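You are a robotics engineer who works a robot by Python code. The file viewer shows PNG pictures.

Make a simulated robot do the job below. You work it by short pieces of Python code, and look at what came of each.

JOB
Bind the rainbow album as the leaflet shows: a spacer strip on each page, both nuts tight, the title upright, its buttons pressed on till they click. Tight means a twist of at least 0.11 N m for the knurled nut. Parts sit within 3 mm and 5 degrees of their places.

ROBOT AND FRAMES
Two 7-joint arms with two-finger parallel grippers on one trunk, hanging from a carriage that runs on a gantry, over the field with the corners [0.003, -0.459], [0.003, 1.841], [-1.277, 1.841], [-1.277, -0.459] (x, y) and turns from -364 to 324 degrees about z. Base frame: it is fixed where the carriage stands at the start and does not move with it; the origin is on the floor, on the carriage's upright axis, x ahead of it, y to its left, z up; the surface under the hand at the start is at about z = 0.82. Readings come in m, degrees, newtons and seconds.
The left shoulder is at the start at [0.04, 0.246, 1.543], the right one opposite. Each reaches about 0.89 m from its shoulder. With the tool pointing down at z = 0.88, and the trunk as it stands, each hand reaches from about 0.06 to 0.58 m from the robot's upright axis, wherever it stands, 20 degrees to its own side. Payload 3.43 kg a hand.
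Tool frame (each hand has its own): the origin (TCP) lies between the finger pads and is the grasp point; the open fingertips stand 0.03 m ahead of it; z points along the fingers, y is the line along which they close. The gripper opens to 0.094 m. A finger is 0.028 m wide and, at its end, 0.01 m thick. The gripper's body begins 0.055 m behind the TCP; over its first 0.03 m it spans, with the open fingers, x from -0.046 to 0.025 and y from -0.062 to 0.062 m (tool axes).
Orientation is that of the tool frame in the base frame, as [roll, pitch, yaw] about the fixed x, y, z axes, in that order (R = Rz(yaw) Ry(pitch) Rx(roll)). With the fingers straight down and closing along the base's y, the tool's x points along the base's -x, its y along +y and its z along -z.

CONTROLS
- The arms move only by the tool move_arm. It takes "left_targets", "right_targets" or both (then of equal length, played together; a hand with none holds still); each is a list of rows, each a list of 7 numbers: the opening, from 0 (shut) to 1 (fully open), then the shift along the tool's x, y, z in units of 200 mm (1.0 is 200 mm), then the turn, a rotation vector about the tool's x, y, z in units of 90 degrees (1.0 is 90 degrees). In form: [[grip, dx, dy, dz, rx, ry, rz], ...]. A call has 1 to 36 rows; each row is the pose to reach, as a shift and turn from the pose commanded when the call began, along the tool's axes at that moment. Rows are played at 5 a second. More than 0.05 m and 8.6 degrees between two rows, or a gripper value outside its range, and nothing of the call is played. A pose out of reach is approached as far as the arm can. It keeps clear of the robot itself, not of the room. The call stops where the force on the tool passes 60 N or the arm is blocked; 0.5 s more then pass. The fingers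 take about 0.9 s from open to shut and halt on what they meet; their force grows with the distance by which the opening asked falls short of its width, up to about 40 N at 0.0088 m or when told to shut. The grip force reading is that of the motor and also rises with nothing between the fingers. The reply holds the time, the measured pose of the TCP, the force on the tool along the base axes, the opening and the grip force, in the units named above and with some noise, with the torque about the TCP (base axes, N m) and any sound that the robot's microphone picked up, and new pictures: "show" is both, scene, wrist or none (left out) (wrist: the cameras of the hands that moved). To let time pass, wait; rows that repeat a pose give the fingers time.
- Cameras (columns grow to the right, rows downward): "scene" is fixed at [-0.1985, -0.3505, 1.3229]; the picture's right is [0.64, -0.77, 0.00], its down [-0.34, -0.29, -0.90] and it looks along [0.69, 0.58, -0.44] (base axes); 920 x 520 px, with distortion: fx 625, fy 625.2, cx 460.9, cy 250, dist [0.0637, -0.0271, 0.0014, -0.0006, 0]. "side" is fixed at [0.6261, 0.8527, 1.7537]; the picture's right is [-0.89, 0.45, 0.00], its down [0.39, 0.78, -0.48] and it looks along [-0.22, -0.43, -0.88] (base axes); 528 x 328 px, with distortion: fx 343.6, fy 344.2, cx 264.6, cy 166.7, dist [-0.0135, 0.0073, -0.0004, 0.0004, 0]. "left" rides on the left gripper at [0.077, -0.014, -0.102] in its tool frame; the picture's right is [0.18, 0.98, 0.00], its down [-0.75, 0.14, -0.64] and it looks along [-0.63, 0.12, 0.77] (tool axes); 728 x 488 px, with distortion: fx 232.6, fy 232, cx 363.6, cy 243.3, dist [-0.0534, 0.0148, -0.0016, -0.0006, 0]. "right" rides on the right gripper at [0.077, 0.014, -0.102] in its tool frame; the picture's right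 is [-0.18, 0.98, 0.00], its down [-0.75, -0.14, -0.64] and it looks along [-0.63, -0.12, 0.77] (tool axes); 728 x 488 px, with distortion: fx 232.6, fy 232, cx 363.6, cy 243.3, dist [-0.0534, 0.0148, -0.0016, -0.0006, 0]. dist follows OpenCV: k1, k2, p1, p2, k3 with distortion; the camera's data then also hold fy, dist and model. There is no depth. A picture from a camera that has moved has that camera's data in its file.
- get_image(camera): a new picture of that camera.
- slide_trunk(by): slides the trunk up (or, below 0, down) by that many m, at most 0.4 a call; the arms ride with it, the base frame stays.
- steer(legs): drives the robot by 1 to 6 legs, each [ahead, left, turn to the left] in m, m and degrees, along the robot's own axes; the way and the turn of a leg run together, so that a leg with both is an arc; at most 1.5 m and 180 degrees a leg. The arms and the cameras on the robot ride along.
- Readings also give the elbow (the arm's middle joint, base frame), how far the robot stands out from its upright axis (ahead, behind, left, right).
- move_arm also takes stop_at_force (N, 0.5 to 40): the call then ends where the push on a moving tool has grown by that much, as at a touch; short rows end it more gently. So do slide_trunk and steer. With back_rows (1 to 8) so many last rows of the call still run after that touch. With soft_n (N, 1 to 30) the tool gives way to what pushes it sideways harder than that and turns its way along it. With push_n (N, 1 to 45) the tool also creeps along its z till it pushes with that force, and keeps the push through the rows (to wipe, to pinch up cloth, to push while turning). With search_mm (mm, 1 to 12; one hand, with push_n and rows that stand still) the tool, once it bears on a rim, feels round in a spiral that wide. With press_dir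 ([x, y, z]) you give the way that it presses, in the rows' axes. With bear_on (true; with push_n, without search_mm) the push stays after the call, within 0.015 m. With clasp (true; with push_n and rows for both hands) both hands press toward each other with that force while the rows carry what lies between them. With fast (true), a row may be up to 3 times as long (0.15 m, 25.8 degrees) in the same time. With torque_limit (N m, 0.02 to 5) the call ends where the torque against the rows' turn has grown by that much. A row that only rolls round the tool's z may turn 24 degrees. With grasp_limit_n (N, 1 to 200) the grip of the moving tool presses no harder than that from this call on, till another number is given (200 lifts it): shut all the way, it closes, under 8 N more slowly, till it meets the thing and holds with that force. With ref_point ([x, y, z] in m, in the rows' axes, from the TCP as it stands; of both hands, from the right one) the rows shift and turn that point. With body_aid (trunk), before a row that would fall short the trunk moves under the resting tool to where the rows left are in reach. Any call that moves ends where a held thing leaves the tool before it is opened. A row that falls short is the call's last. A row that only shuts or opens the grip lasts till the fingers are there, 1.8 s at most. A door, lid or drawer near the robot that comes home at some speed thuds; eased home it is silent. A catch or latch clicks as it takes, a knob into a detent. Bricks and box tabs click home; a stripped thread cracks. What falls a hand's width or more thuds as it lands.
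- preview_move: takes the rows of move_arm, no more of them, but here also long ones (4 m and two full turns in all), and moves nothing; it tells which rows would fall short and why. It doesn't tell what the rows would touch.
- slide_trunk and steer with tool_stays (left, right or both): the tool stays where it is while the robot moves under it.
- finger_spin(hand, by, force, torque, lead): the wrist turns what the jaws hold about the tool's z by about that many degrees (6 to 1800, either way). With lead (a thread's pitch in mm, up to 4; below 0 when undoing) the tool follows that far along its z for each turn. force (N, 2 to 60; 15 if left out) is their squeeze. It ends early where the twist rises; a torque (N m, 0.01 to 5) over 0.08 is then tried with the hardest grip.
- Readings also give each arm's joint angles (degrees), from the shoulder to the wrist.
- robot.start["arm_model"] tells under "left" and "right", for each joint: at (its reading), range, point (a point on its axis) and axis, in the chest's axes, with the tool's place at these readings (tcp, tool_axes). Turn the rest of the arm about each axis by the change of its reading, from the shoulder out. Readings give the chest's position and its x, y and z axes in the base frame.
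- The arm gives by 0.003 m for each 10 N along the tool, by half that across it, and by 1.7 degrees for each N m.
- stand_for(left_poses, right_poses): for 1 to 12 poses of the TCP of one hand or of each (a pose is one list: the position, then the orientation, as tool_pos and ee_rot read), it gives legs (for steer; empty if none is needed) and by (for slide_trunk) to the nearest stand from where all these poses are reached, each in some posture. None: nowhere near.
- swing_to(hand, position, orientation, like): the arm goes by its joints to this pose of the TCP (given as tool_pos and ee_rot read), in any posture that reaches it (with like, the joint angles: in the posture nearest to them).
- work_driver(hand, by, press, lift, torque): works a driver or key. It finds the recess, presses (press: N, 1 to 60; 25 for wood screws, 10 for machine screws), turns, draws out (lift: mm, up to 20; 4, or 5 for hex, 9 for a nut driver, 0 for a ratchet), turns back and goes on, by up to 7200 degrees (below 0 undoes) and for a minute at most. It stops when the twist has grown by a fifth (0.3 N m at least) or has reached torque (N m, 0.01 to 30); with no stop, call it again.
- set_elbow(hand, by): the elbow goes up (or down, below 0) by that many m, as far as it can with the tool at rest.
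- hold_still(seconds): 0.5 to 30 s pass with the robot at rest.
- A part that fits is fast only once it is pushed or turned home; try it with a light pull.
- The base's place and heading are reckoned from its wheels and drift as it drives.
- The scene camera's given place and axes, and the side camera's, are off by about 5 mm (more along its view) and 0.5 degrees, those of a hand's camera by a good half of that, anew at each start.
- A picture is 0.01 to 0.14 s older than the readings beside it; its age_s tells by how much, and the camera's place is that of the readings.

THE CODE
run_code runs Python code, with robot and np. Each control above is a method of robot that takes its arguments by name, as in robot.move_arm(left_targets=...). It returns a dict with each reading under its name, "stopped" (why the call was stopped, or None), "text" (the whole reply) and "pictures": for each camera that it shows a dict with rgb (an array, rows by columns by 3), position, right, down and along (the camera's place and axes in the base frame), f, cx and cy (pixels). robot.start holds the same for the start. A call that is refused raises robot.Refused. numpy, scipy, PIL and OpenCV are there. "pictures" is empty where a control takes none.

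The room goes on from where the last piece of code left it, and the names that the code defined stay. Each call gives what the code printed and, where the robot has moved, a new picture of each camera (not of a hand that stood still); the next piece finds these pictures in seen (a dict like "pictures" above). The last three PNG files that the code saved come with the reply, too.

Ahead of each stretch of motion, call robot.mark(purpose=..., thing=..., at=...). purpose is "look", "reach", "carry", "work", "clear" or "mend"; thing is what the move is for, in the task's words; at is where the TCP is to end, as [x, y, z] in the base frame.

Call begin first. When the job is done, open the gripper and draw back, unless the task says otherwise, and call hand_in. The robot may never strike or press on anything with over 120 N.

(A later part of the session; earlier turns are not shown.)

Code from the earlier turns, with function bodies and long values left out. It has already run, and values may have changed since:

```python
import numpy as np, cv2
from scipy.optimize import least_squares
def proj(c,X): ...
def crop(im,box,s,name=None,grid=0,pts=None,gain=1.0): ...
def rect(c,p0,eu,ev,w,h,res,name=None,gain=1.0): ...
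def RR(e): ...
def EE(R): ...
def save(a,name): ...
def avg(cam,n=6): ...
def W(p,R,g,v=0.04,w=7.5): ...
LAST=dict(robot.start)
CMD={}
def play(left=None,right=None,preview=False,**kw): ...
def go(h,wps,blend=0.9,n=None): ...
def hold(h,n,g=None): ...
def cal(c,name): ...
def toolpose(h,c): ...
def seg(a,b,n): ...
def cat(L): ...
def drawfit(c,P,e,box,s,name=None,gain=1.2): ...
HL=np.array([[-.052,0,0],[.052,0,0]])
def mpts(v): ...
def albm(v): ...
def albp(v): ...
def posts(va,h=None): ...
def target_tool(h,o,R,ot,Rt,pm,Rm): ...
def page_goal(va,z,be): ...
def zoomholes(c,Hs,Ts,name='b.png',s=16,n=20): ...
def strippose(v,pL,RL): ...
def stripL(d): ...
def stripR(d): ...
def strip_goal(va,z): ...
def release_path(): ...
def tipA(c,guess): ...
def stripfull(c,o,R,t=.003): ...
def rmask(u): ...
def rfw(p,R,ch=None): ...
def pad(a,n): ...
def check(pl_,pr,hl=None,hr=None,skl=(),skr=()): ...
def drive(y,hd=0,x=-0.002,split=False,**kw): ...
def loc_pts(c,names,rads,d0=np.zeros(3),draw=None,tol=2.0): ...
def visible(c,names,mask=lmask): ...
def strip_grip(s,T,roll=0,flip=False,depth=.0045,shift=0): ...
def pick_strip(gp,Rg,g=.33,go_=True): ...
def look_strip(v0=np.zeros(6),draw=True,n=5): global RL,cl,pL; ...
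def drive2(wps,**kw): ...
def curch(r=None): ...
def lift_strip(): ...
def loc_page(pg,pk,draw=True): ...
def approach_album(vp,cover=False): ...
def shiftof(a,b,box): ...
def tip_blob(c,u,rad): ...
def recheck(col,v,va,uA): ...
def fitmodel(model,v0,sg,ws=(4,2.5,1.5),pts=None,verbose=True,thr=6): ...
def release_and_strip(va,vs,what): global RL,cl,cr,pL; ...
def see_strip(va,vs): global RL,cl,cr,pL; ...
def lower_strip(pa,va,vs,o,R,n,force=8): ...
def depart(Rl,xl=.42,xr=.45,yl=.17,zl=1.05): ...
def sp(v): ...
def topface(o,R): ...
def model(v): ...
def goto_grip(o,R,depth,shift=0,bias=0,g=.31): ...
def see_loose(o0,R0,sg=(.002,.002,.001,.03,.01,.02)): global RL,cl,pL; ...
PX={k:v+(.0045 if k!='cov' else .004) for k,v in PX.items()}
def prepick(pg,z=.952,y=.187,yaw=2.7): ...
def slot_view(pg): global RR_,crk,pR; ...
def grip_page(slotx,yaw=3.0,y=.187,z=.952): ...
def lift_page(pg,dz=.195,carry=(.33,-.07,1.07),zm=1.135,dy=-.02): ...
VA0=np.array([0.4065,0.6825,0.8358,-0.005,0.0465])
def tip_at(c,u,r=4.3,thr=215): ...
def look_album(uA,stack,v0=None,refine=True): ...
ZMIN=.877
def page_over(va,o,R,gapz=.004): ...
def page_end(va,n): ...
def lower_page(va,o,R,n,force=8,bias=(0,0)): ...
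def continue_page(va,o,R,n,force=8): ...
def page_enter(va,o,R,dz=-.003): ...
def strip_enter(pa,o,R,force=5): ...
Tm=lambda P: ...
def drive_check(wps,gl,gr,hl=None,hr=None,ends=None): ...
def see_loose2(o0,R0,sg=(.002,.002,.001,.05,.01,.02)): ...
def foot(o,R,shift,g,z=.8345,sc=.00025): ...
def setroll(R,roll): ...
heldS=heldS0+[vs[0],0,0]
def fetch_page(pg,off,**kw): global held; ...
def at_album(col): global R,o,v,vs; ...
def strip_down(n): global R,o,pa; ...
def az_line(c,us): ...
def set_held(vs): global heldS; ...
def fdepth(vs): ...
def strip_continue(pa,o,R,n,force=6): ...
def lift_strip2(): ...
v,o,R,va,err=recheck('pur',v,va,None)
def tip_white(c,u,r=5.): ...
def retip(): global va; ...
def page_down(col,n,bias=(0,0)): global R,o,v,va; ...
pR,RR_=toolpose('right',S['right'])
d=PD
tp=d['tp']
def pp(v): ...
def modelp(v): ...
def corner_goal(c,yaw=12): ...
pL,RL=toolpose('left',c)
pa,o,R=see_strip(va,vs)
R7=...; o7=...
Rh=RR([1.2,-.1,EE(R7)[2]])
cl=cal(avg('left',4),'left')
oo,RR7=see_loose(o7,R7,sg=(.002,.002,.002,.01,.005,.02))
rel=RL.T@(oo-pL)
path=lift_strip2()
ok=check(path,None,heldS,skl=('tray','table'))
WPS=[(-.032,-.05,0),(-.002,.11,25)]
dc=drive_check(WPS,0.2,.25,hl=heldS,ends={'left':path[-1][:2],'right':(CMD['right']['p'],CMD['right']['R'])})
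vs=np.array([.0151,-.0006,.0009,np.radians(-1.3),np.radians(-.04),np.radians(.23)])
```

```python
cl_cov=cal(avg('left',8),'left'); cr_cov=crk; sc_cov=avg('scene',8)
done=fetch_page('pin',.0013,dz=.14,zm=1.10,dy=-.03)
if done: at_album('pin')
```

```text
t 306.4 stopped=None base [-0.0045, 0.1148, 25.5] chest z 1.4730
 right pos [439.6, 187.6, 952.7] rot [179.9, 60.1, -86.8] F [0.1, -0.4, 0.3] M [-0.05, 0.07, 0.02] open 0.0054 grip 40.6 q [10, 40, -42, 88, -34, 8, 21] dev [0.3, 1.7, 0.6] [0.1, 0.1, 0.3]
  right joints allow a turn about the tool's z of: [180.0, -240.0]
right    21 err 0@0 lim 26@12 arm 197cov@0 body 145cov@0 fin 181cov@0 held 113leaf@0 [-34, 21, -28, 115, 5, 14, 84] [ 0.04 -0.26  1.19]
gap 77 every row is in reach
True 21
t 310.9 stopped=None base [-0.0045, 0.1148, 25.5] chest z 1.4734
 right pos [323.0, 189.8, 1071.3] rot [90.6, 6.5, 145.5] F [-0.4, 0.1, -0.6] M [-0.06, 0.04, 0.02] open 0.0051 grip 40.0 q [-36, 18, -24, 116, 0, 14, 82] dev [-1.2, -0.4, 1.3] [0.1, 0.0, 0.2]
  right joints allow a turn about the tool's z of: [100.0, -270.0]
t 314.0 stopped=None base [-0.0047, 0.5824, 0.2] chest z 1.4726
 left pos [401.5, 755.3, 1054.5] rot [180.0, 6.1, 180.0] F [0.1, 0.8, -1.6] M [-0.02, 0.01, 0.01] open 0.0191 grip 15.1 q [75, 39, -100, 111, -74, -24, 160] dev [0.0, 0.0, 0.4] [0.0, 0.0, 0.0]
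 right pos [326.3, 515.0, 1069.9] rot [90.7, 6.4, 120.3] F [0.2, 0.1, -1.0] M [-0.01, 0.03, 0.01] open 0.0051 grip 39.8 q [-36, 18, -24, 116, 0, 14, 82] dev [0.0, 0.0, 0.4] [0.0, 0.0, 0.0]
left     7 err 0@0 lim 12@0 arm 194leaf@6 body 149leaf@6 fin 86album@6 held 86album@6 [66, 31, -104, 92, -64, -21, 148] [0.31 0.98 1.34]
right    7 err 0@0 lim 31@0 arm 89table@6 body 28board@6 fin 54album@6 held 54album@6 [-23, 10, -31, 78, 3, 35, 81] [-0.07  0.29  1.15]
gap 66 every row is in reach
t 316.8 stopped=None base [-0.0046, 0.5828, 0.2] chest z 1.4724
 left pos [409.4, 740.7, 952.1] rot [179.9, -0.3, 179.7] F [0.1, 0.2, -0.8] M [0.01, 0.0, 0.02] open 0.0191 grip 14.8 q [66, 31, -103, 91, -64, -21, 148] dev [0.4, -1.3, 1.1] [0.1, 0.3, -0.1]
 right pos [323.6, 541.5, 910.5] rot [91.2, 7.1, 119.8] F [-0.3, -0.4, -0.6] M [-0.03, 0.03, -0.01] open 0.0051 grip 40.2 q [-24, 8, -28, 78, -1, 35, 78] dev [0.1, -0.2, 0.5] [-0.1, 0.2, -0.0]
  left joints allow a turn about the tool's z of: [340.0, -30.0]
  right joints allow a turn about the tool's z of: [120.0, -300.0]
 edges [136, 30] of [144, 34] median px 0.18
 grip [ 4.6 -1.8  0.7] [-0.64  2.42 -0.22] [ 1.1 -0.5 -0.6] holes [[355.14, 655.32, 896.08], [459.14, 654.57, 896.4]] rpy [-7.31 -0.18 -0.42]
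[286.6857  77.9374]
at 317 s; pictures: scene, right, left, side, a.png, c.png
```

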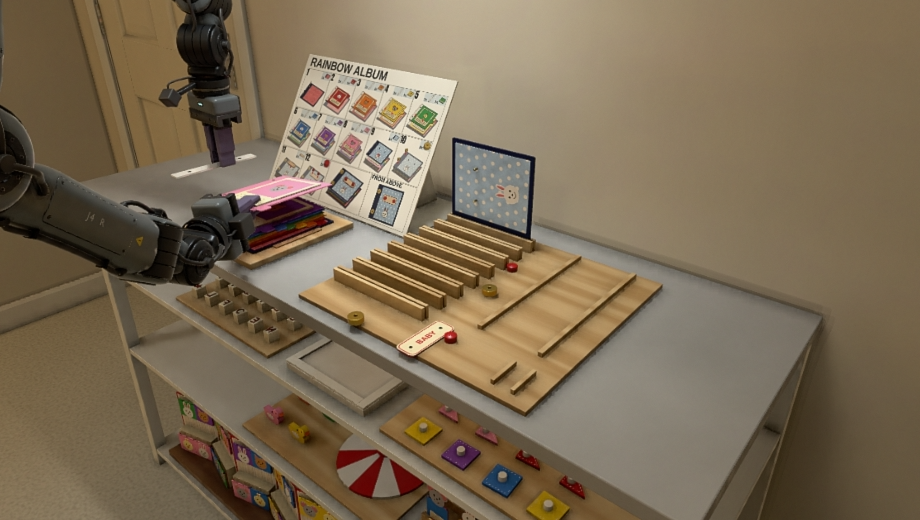

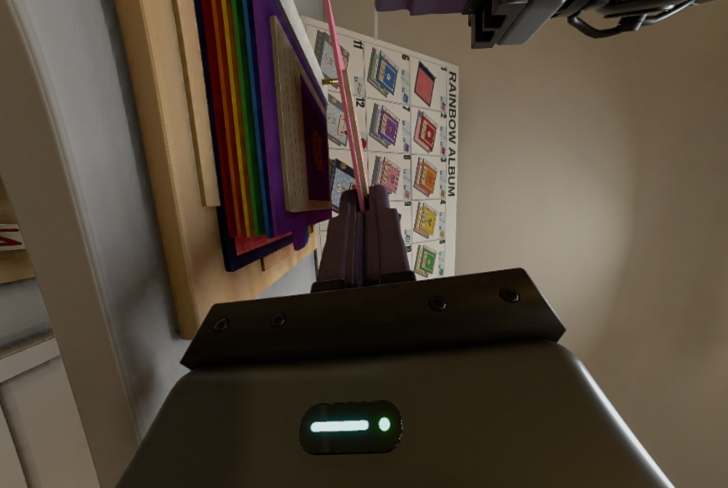

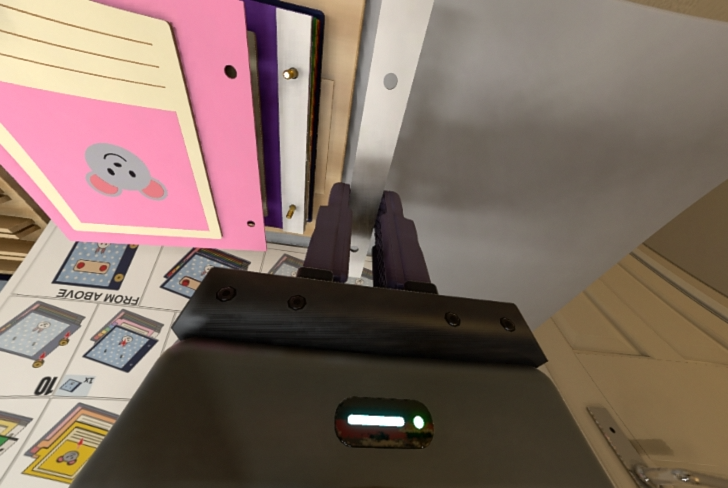

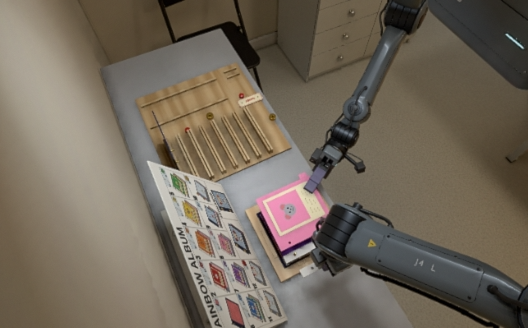

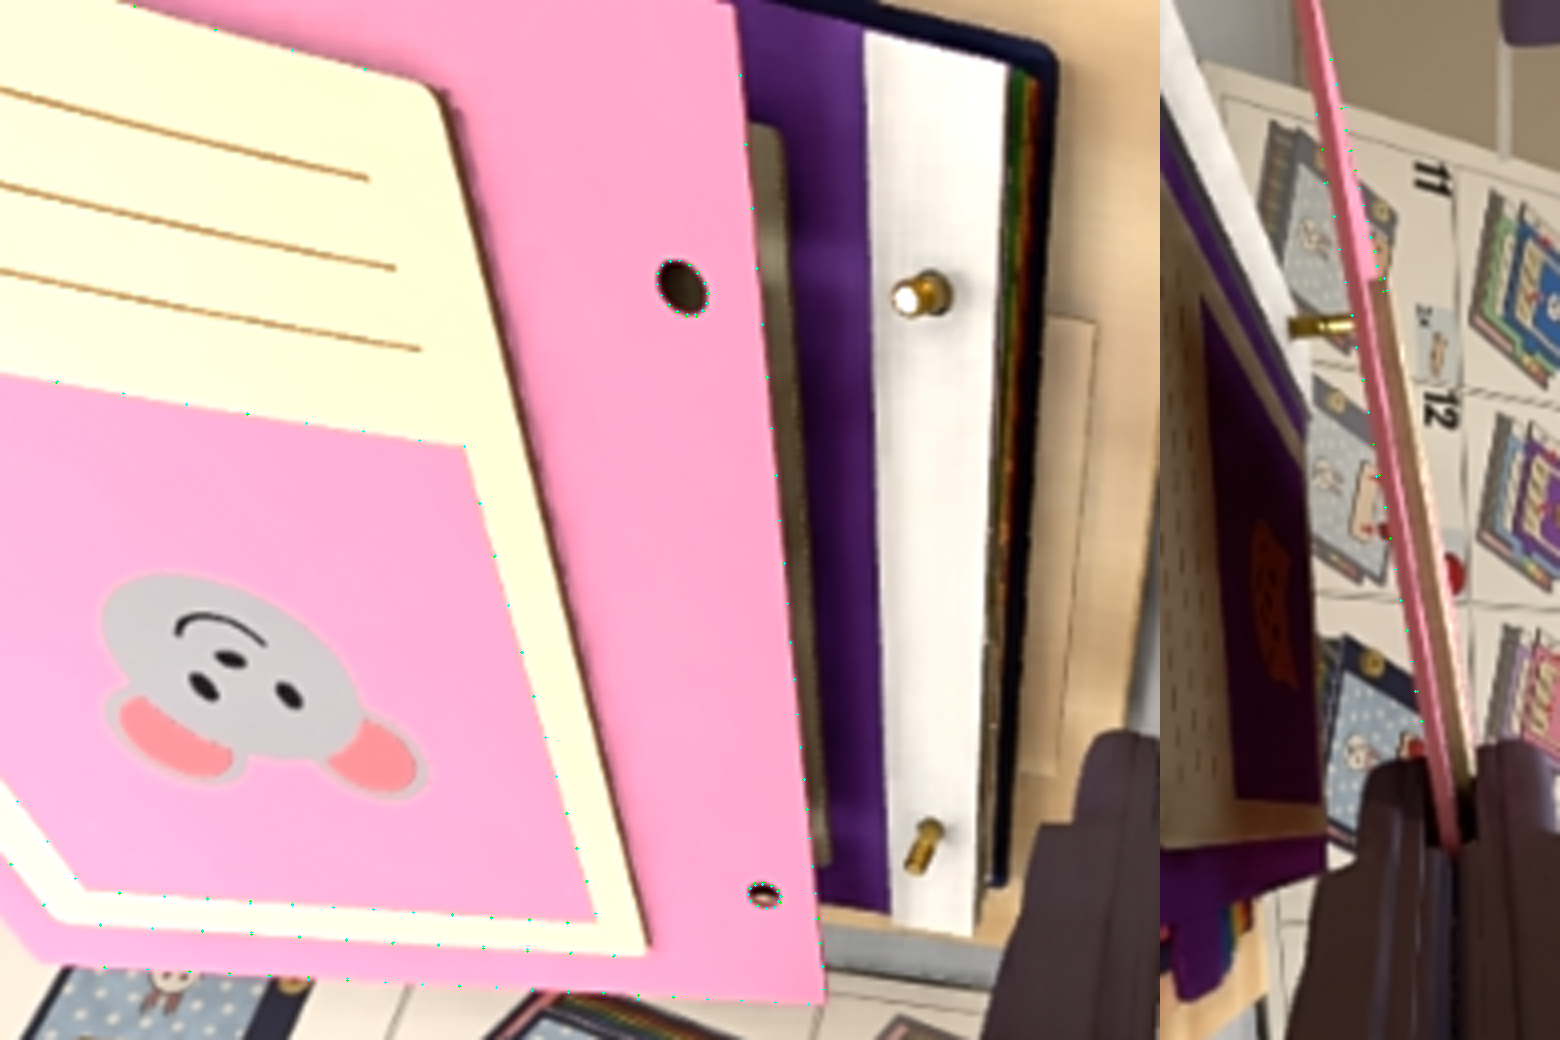

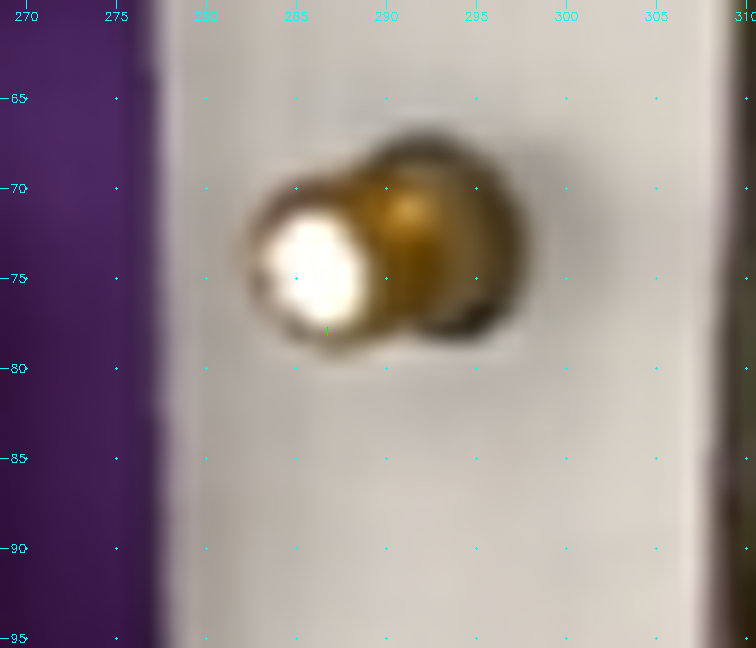

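```python
va=look_album((286.1,74.5),.0312,refine=False)
uB=proj(cl,np.array([posts(va)[1],posts(va)[1]-[0,0,.007],posts(va)[1]-[0,0,.014]])); save(crop(cl['rgb'],(275,195,305,225),22,pts=uB,grid=5),'c.png')
assert abs(np.degrees(va[3]))<1.2 and np.linalg.norm(va[:2]-VA0[:2])<.005
page_over(va,o,R)
v,o,R,va,err=recheck('pin',v,va,None); print(err)
```

```text
edges [27] of [32] median px 0.13
 tip [286.1  74.5] r 0.0 posts [[352.73, 682.52, 882.61], [456.73, 681.88, 882.61]] yaw -0.35
t 318.2 stopped=None base [-0.0046, 0.5828, 0.2] chest z 1.4724
 right pos [321.4, 568.2, 901.1] rot [91.2, 7.1, 119.8] F [-0.2, -0.1, 0.1] M [-0.03, 0.01, -0.01] open 0.0051 grip 40.1 q [-22, 5, -29, 74, -1, 36, 76] dev [0.1, -0.6, 1.1] [-0.4, 0.1, -0.1]
  right joints allow a turn about the tool's z of: [120.0, -310.0]
 edges [142, 32] of [144, 34] median px 0.18
 grip [4.5 0.2 0.4] [-0.78  2.52 -0.19] [ 1.6 -0.9 -0.8] holes [[352.88, 682.7, 885.94], [456.87, 681.88, 886.02]] rpy [-7.37 -0.05 -0.45]
 holes - posts [[0.05, -1.27, 4.03], [0.04, -1.46, 4.05]]
0.001457706020237981
at 318 s; pictures: scene, right, side, c.png, a.png, b.png
```

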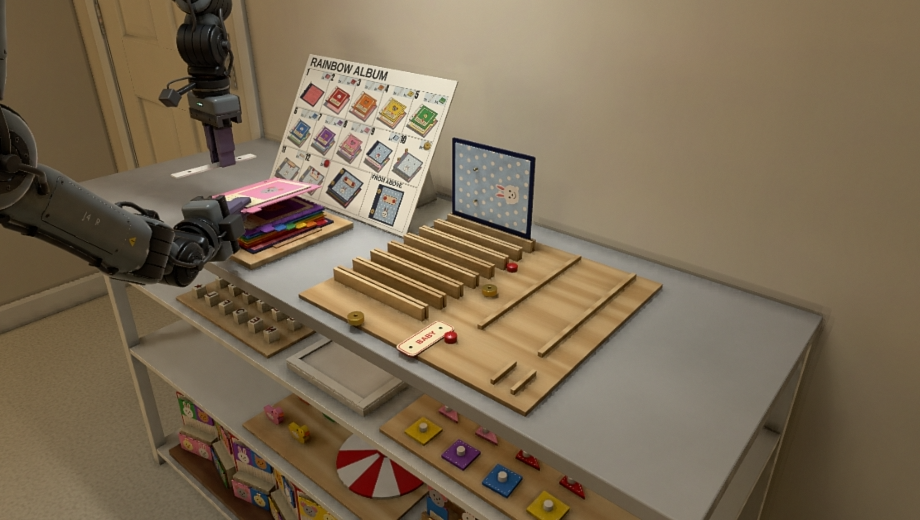

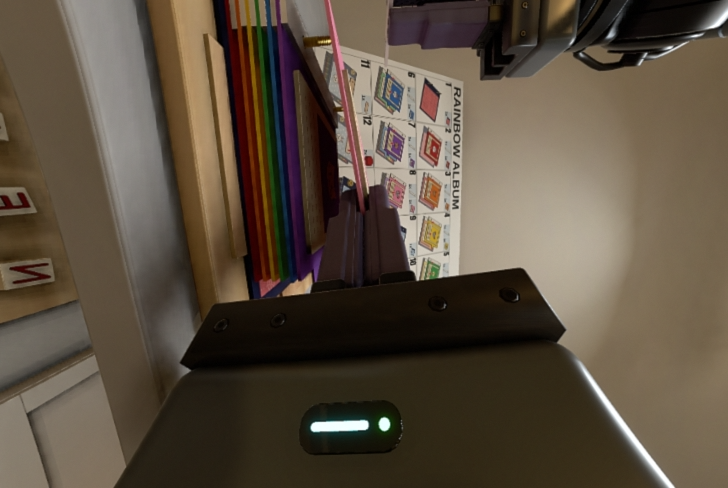

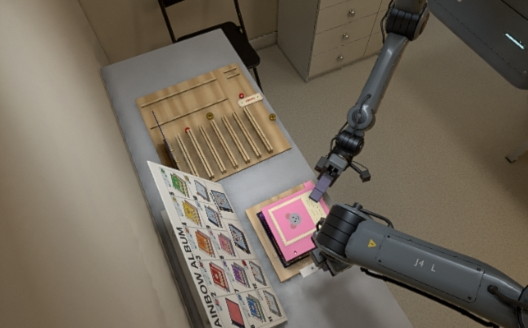

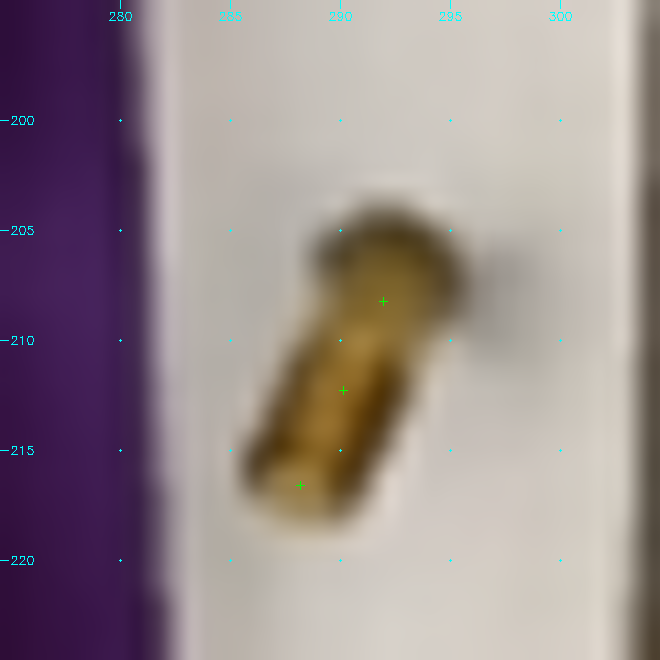

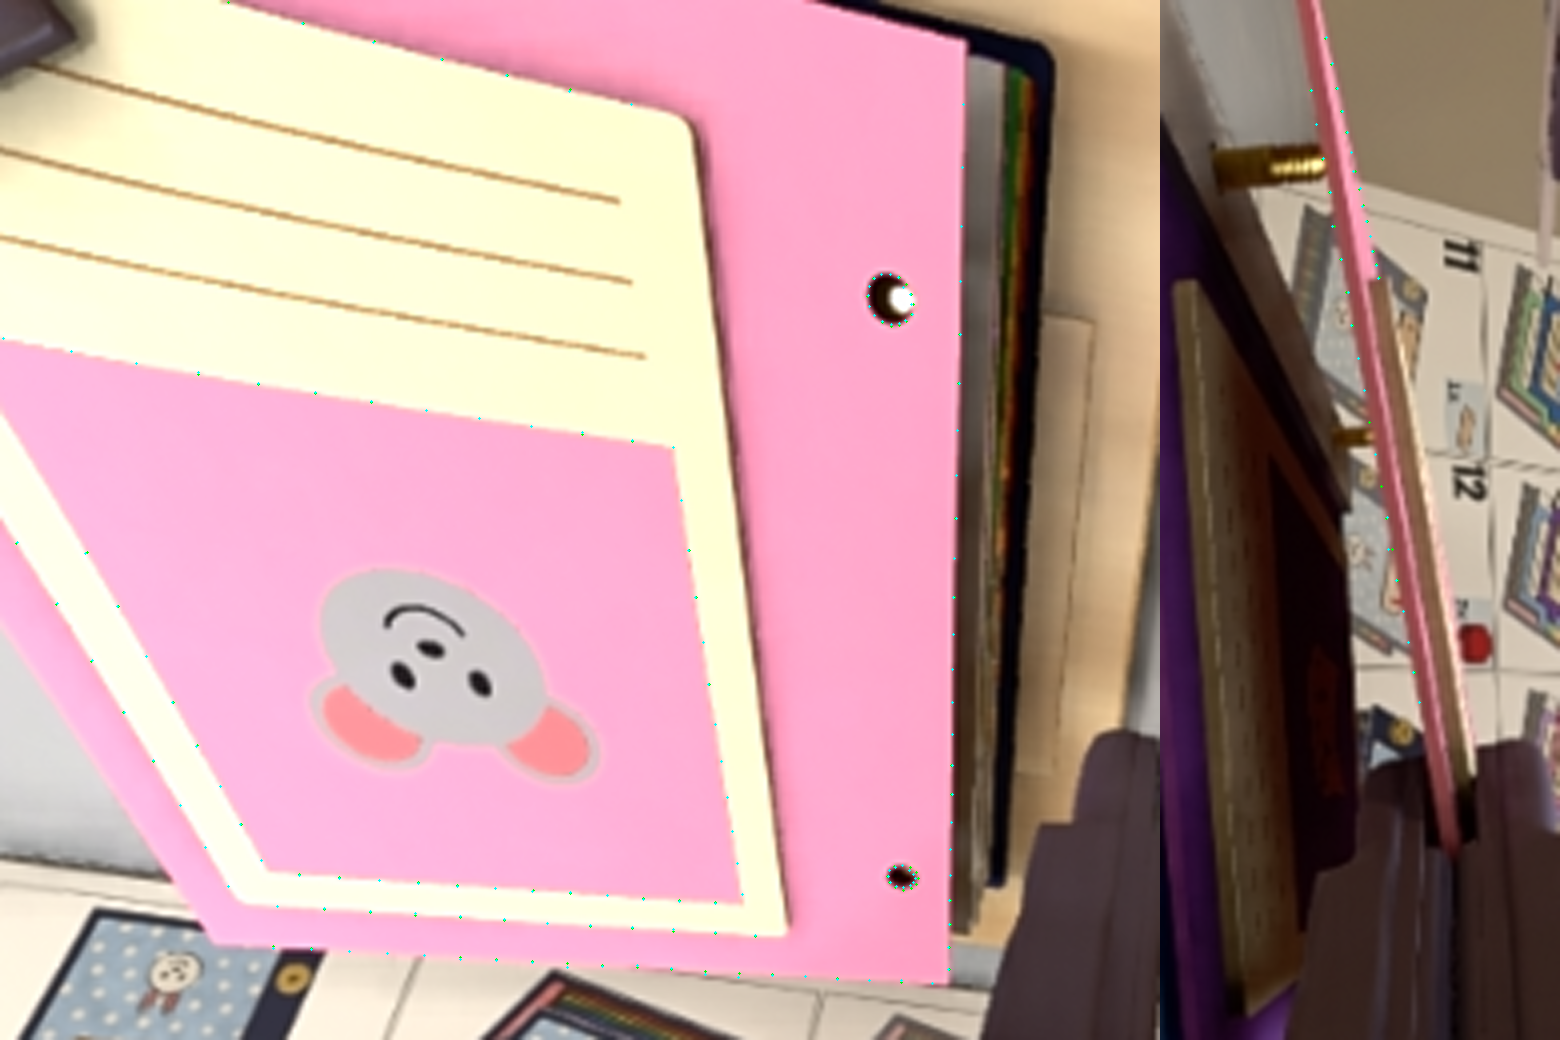

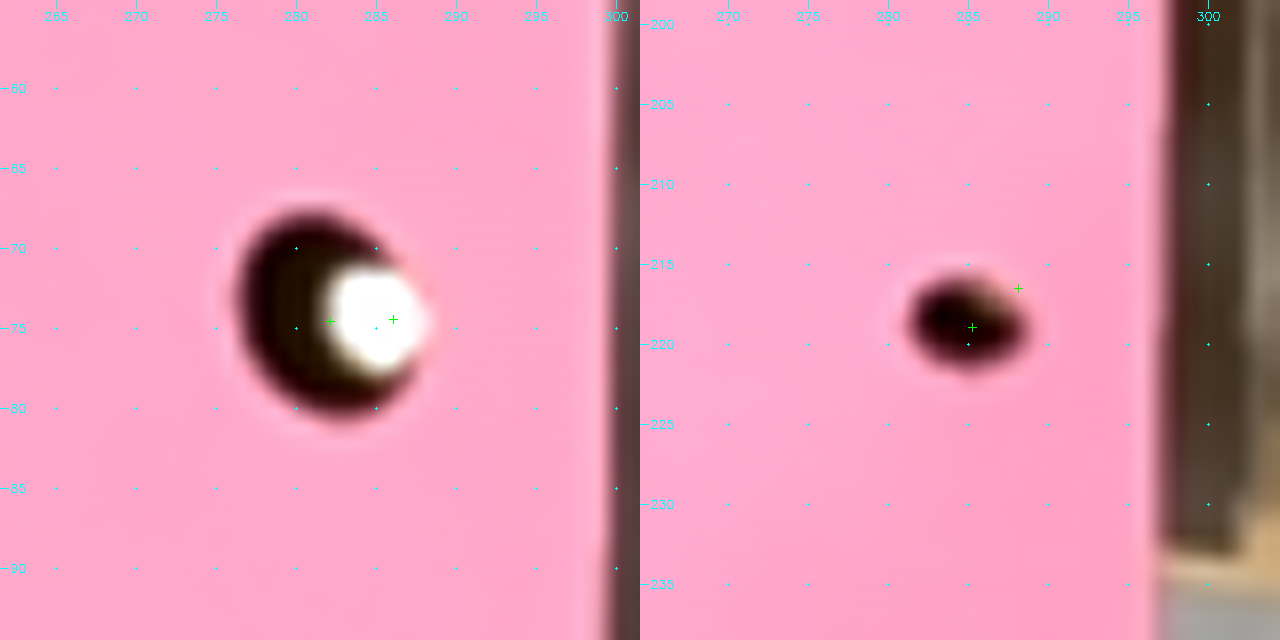

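```python
def page_end(va,n):
    st=va[2]+n*.0052; zf=max(.844,st+.0040); be=max(np.degrees(np.arcsin((max(ZMIN,st+.0235)-zf-.001)/.116)),7); return zf,be
def continue_page(va,o,R,n,force=8):
    zf,be=page_end(va,n); b0=-EE(R)[0]
    wps=[W(*target_tool('right',o,R,*page_goal(va,z,b),pR,RR_),0,v=vv,w=ww) for z,b,vv,ww in [(o[2]-.0003,b0,.0006,.6),(max(o[2]-.007,zf+.0008),b0,.0025,1.),(zf,be,.003,1.5)]]
    path=go('right',wps,blend=.3); print(len(path),wps[-1]['p'],be)
    return play(right=path,stop_at_force=force)
r=page_down('pin',6)
if r is not None:
    v,o,R,va,err=recheck('pin',v,va,None); retip()
```

```text
tip now [285.2  74.3] r 2.8 [ 0.   -0.51  0.  ]
 holes - posts [[0.04, -0.76], [0.04, -0.95]]
t 319.5 stopped=None base [-0.0046, 0.5828, 0.2] chest z 1.4724
 right pos [321.9, 569.4, 893.2] rot [90.7, 6.5, 119.6] F [0.0, -0.4, -0.1] M [-0.01, 0.02, -0.02] open 0.0051 grip 39.8 q [-21, 5, -29, 72, -1, 38, 77] dev [0.5, -0.0, 0.9] [0.0, -0.1, -0.3]
  right joints allow a turn about the tool's z of: [120.0, -310.0]
 edges [143, 32] of [144, 34] median px 0.17
 grip [ 2.9 -0.1  0.7] [-0.72  2.57 -0.19] [ 1.4 -0.7 -0.6] holes [[352.91, 683.2, 880.27], [456.9, 682.41, 880.4]] rpy [-6.6  -0.07 -0.44]
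 holes - posts [[0.09, -0.37, -1.65], [0.08, -0.54, -1.5]]
 tip now [284.8  74.3] r 2.6 [ 0.04 -0.26  0.  ]
 holes - posts [[0.05, -0.12], [0.05, -0.29]]
6 [0.3216 0.5702 0.8878] 9.176874966994847
t 321.1 stopped=None base [-0.0046, 0.5828, 0.2] chest z 1.4724
 right pos [322.0, 569.5, 888.6] rot [92.2, 8.9, 120.0] F [0.4, -0.1, -0.3] M [0.01, 0.01, 0.0] open 0.0051 grip 40.0 q [-21, 5, -29, 71, 0, 37, 75] dev [0.4, -0.7, 0.8] [-0.2, -0.1, -0.2]
  right joints allow a turn about the tool's z of: [120.0, -310.0]
 edges [141, 32] of [144, 34] median px 0.17
 grip [ 3.8 -0.7 -0.5] [-0.6   2.51 -0.34] [ 1.1 -0.7 -1.5] holes [[353.69, 683.43, 869.86], [457.69, 682.68, 869.96]] rpy [-9.39 -0.05 -0.41]
 holes - posts [[0.83, 0.21, -12.03], [0.81, 0.1, -11.93]]
 tip now [284.9  74.5] r 2.7 [0.07 0.03 0.  ]
 holes - posts [[0.75, 0.18], [0.75, 0.06]]
at 321 s; pictures: scene, right, side, a.png, b.png
```

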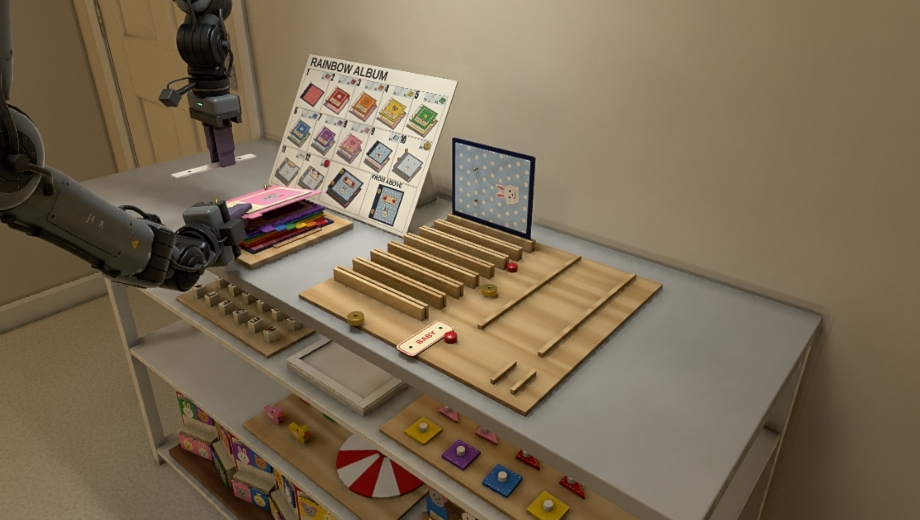

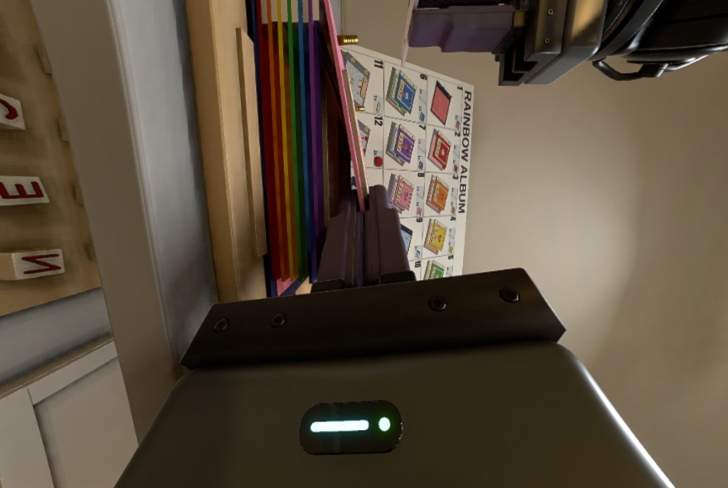

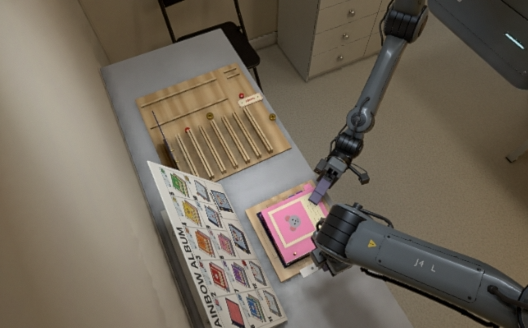

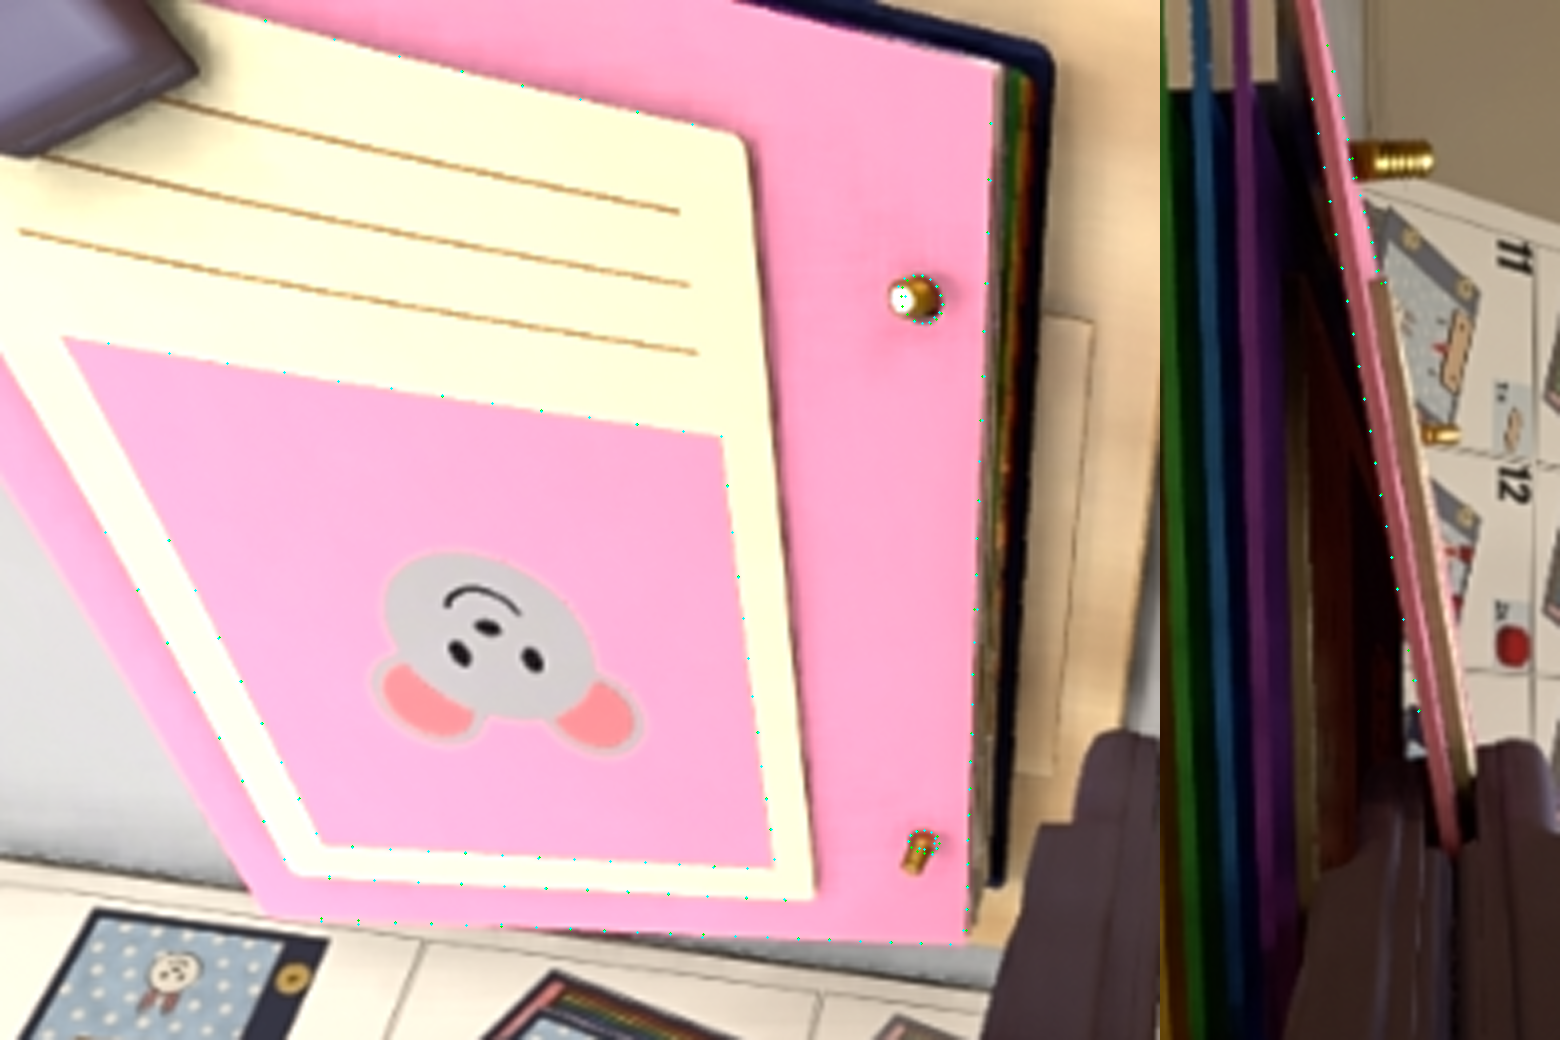

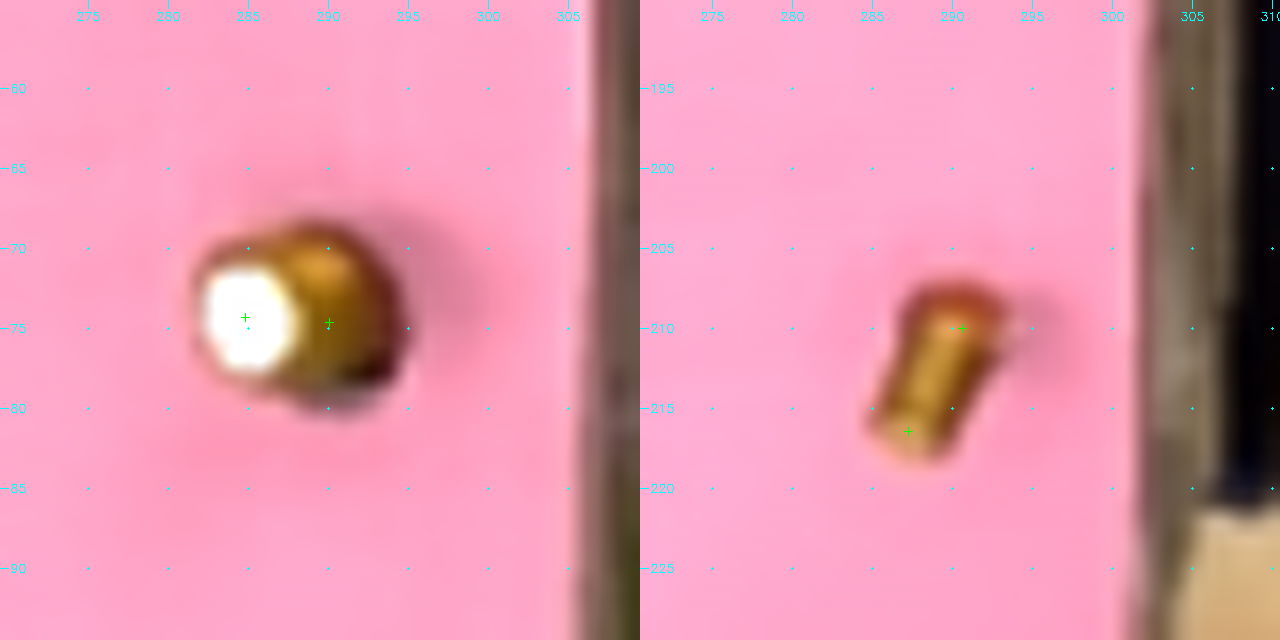

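```python
crz=cal(avg('right',12),'right'); A_=posts(va)[0]
im=rect(crz,A_+[0,.008,.006],[0,-1,0],[0,0,-1],.016,.022,.00003,gain=1.3)
for k in range(0,22): cv2.line(im,(0,int(k*.001/.00003)),(25 if k%5 else 50,int(k*.001/.00003)),(0,255,255),1)
save(im,'c.png')
vs_=look_strip(vs,draw=False); r=release_and_strip(va,vs,'pink page'); pa,o,R=see_strip(va,vs)
```

```text
edges [59] of [69] median px 0.09
 strip in hand [15.1 -0.6  0.9] [-0.89  0.14  0.25]
90 every row is in reach
t 324.7 stopped=None base [-0.0046, 0.5828, 0.2] chest z 1.4727
 left pos [420.1, 683.6, 916.8] rot [-178.5, -0.1, 179.8] F [0.4, -1.3, 1.8] M [-0.04, 0.13, 0.07] open 0.0191 grip 14.5 q [63, 21, -104, 80, -60, -20, 146] dev [0.9, -0.7, 2.0] [-0.0, 0.3, -0.1]
 right pos [268.0, 561.1, 885.5] rot [92.1, 8.9, 120.0] F [0.3, -1.2, -0.8] M [0.01, 0.02, -0.01] open 0.0151 grip 0.1 q [-27, 6, -30, 74, 0, 40, 73] dev [1.4, -1.1, -0.3] [-0.2, -0.2, -0.2]
  left joints allow a turn about the tool's z of: [340.0, -210.0]
  right joints allow a turn about the tool's z of: [130.0, -300.0]
 tip [390.5  79.4] post A [352.79 684.13 881.89] expected [352.94 683.25 881.89] holes [[352.95, 683.42, 889.11], [456.95, 682.75, 889.37]] yaw -0.37 vs -0.35
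at 326 s; pictures: scene, right, left, side, c.png, b.png
```

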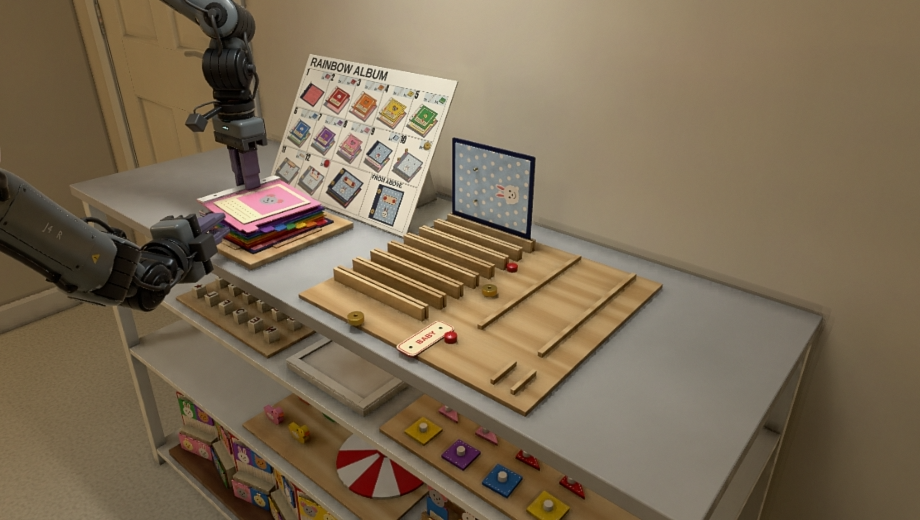

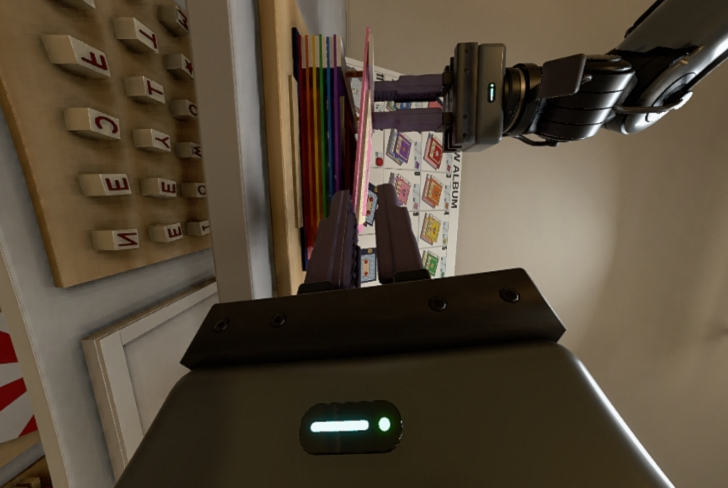

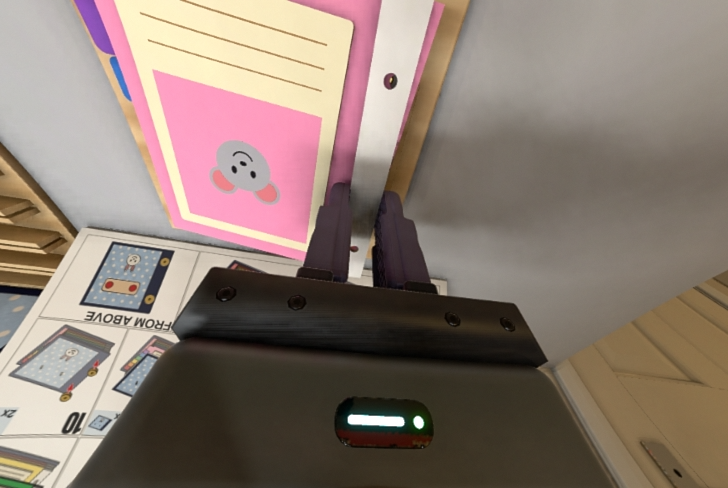

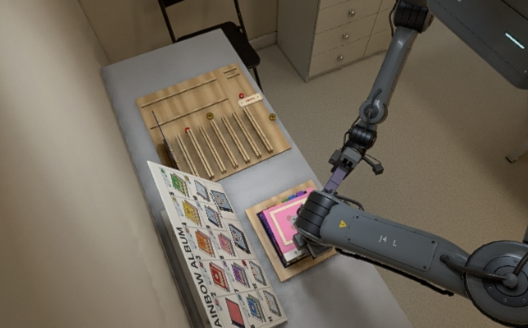

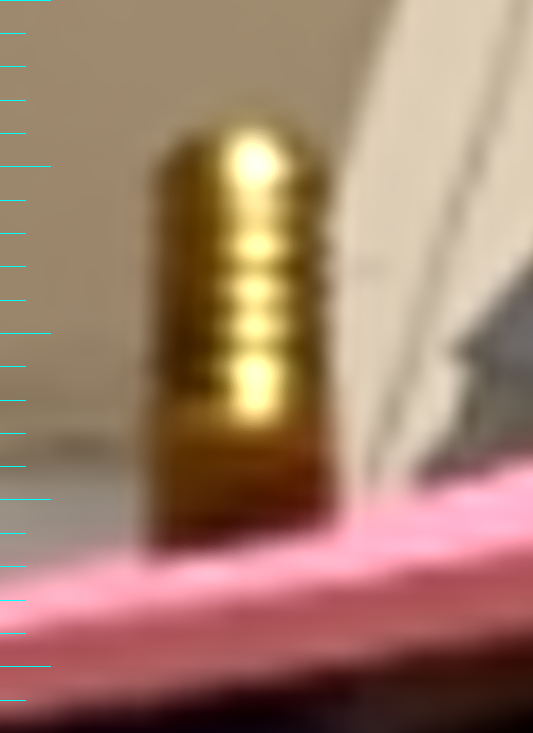

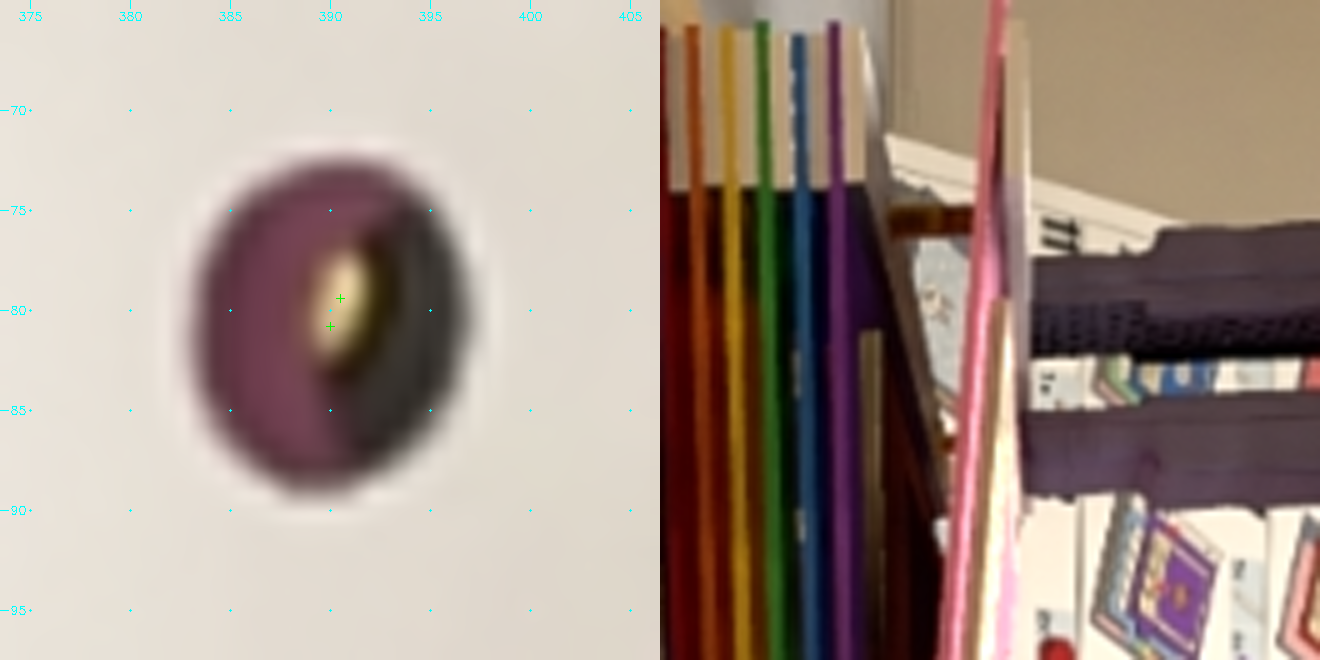

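```python
S={k:avg(k,10) for k in ['left','right','scene','side']}; cl=cal(S['left'],'left'); cr=cal(S['right'],'right'); pL,RL=toolpose('left',S['left']); pR,RR_=toolpose('right',S['right'])
Lm=cat([seg([d['qx0'],d['qy0'],tp],[d['qx0'],d['qy1'],tp],14),seg([d['qx1'],d['qy0'],tp],[d['qx1'],d['qy1'],tp],14),seg([d['qx0'],d['qy0'],tp],[d['qx1'],d['qy0'],tp],14),seg([d['qx0'],d['qy1'],tp],[d['qx1'],d['qy1'],tp],14),
        seg([d['hw'],-.03,0],[d['hw'],-.135,0],12),seg([-.05,d['py1'],tp],[.06,d['py1'],tp],10),seg([d['px1'],-.035,tp],[d['px1'],-.12,tp],10),seg([d['px0'],-.035,tp],[d['px0'],-.06,tp],6),seg([-.075,d['ys'],0],[-.035,d['ys'],0],8)])
# start from the picture's four corners
cor=np.array([[d['qx0'],d['qy0'],tp],[d['qx0'],d['qy1'],tp],[d['qx1'],d['qy1'],tp],[d['qx1'],d['qy0'],tp]]); uc=np.array([[321,117.5],[152,70],[189,207],[307,241.]])
sol=least_squares(lambda z:(proj(cl,cor@pp(z)[1].T+z[:3])-uc).ravel(),[.405,.686,.882,.08,0,0],x_scale=[.001]*3+[.01]*3); print(sol.x,sol.fun)
vp_,E=fitmodel(modelp,sol.x,[.003,.003,.003,.03,.03,.02],ws=(4,2.5,1.5,1.2))
op,Rp=pp(vp_); Hp=HL@Rp.T+op; print('holes',np.round(Hp*1000,2),np.round(np.degrees(vp_[3:]),2),'posts',np.round(posts(va)*1000,2))
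C4=np.array([[-.082,.0098,-.0019],[.082,.0098,-.0019],[.082,-.139,-.0019],[-.082,-.139,-.0019]])@Rp.T+op; print(np.round(C4*1000,1))
drawfit(cl,modelp(vp_)[0][1],E[0],(50,0,480,290),3,'a.png')
save(crop(cr['rgb'],(300,15,420,260),5,gain=1.6),'b.png')
save(np.hstack([crop(S['scene']['rgb'],(180,150,360,280),5),crop(S['side']['rgb'],(230,165,340,295),5)]),'c.png')
```

```text
[ 0.4064  0.6826  0.8811  0.0756  0.0268 -0.0748] [-0.0278  0.6582  0.0836 -1.4922  1.5959  2.3822 -1.658  -1.1212]
 edges [90] of [102] median px 0.16
holes [[353.3  687.11 884.79]
 [457.06 680.07 885.01]] [ 5.18 -0.12 -3.88] posts [[352.94 683.25 881.89]
 [456.94 682.62 881.89]]
[[324.  699.1 883.7]
 [487.7 687.9 884.1]
 [477.7 540.1 870.6]
 [314.  551.2 870.3]]
at 326 s; pictures: a.png, b.png, c.png
```

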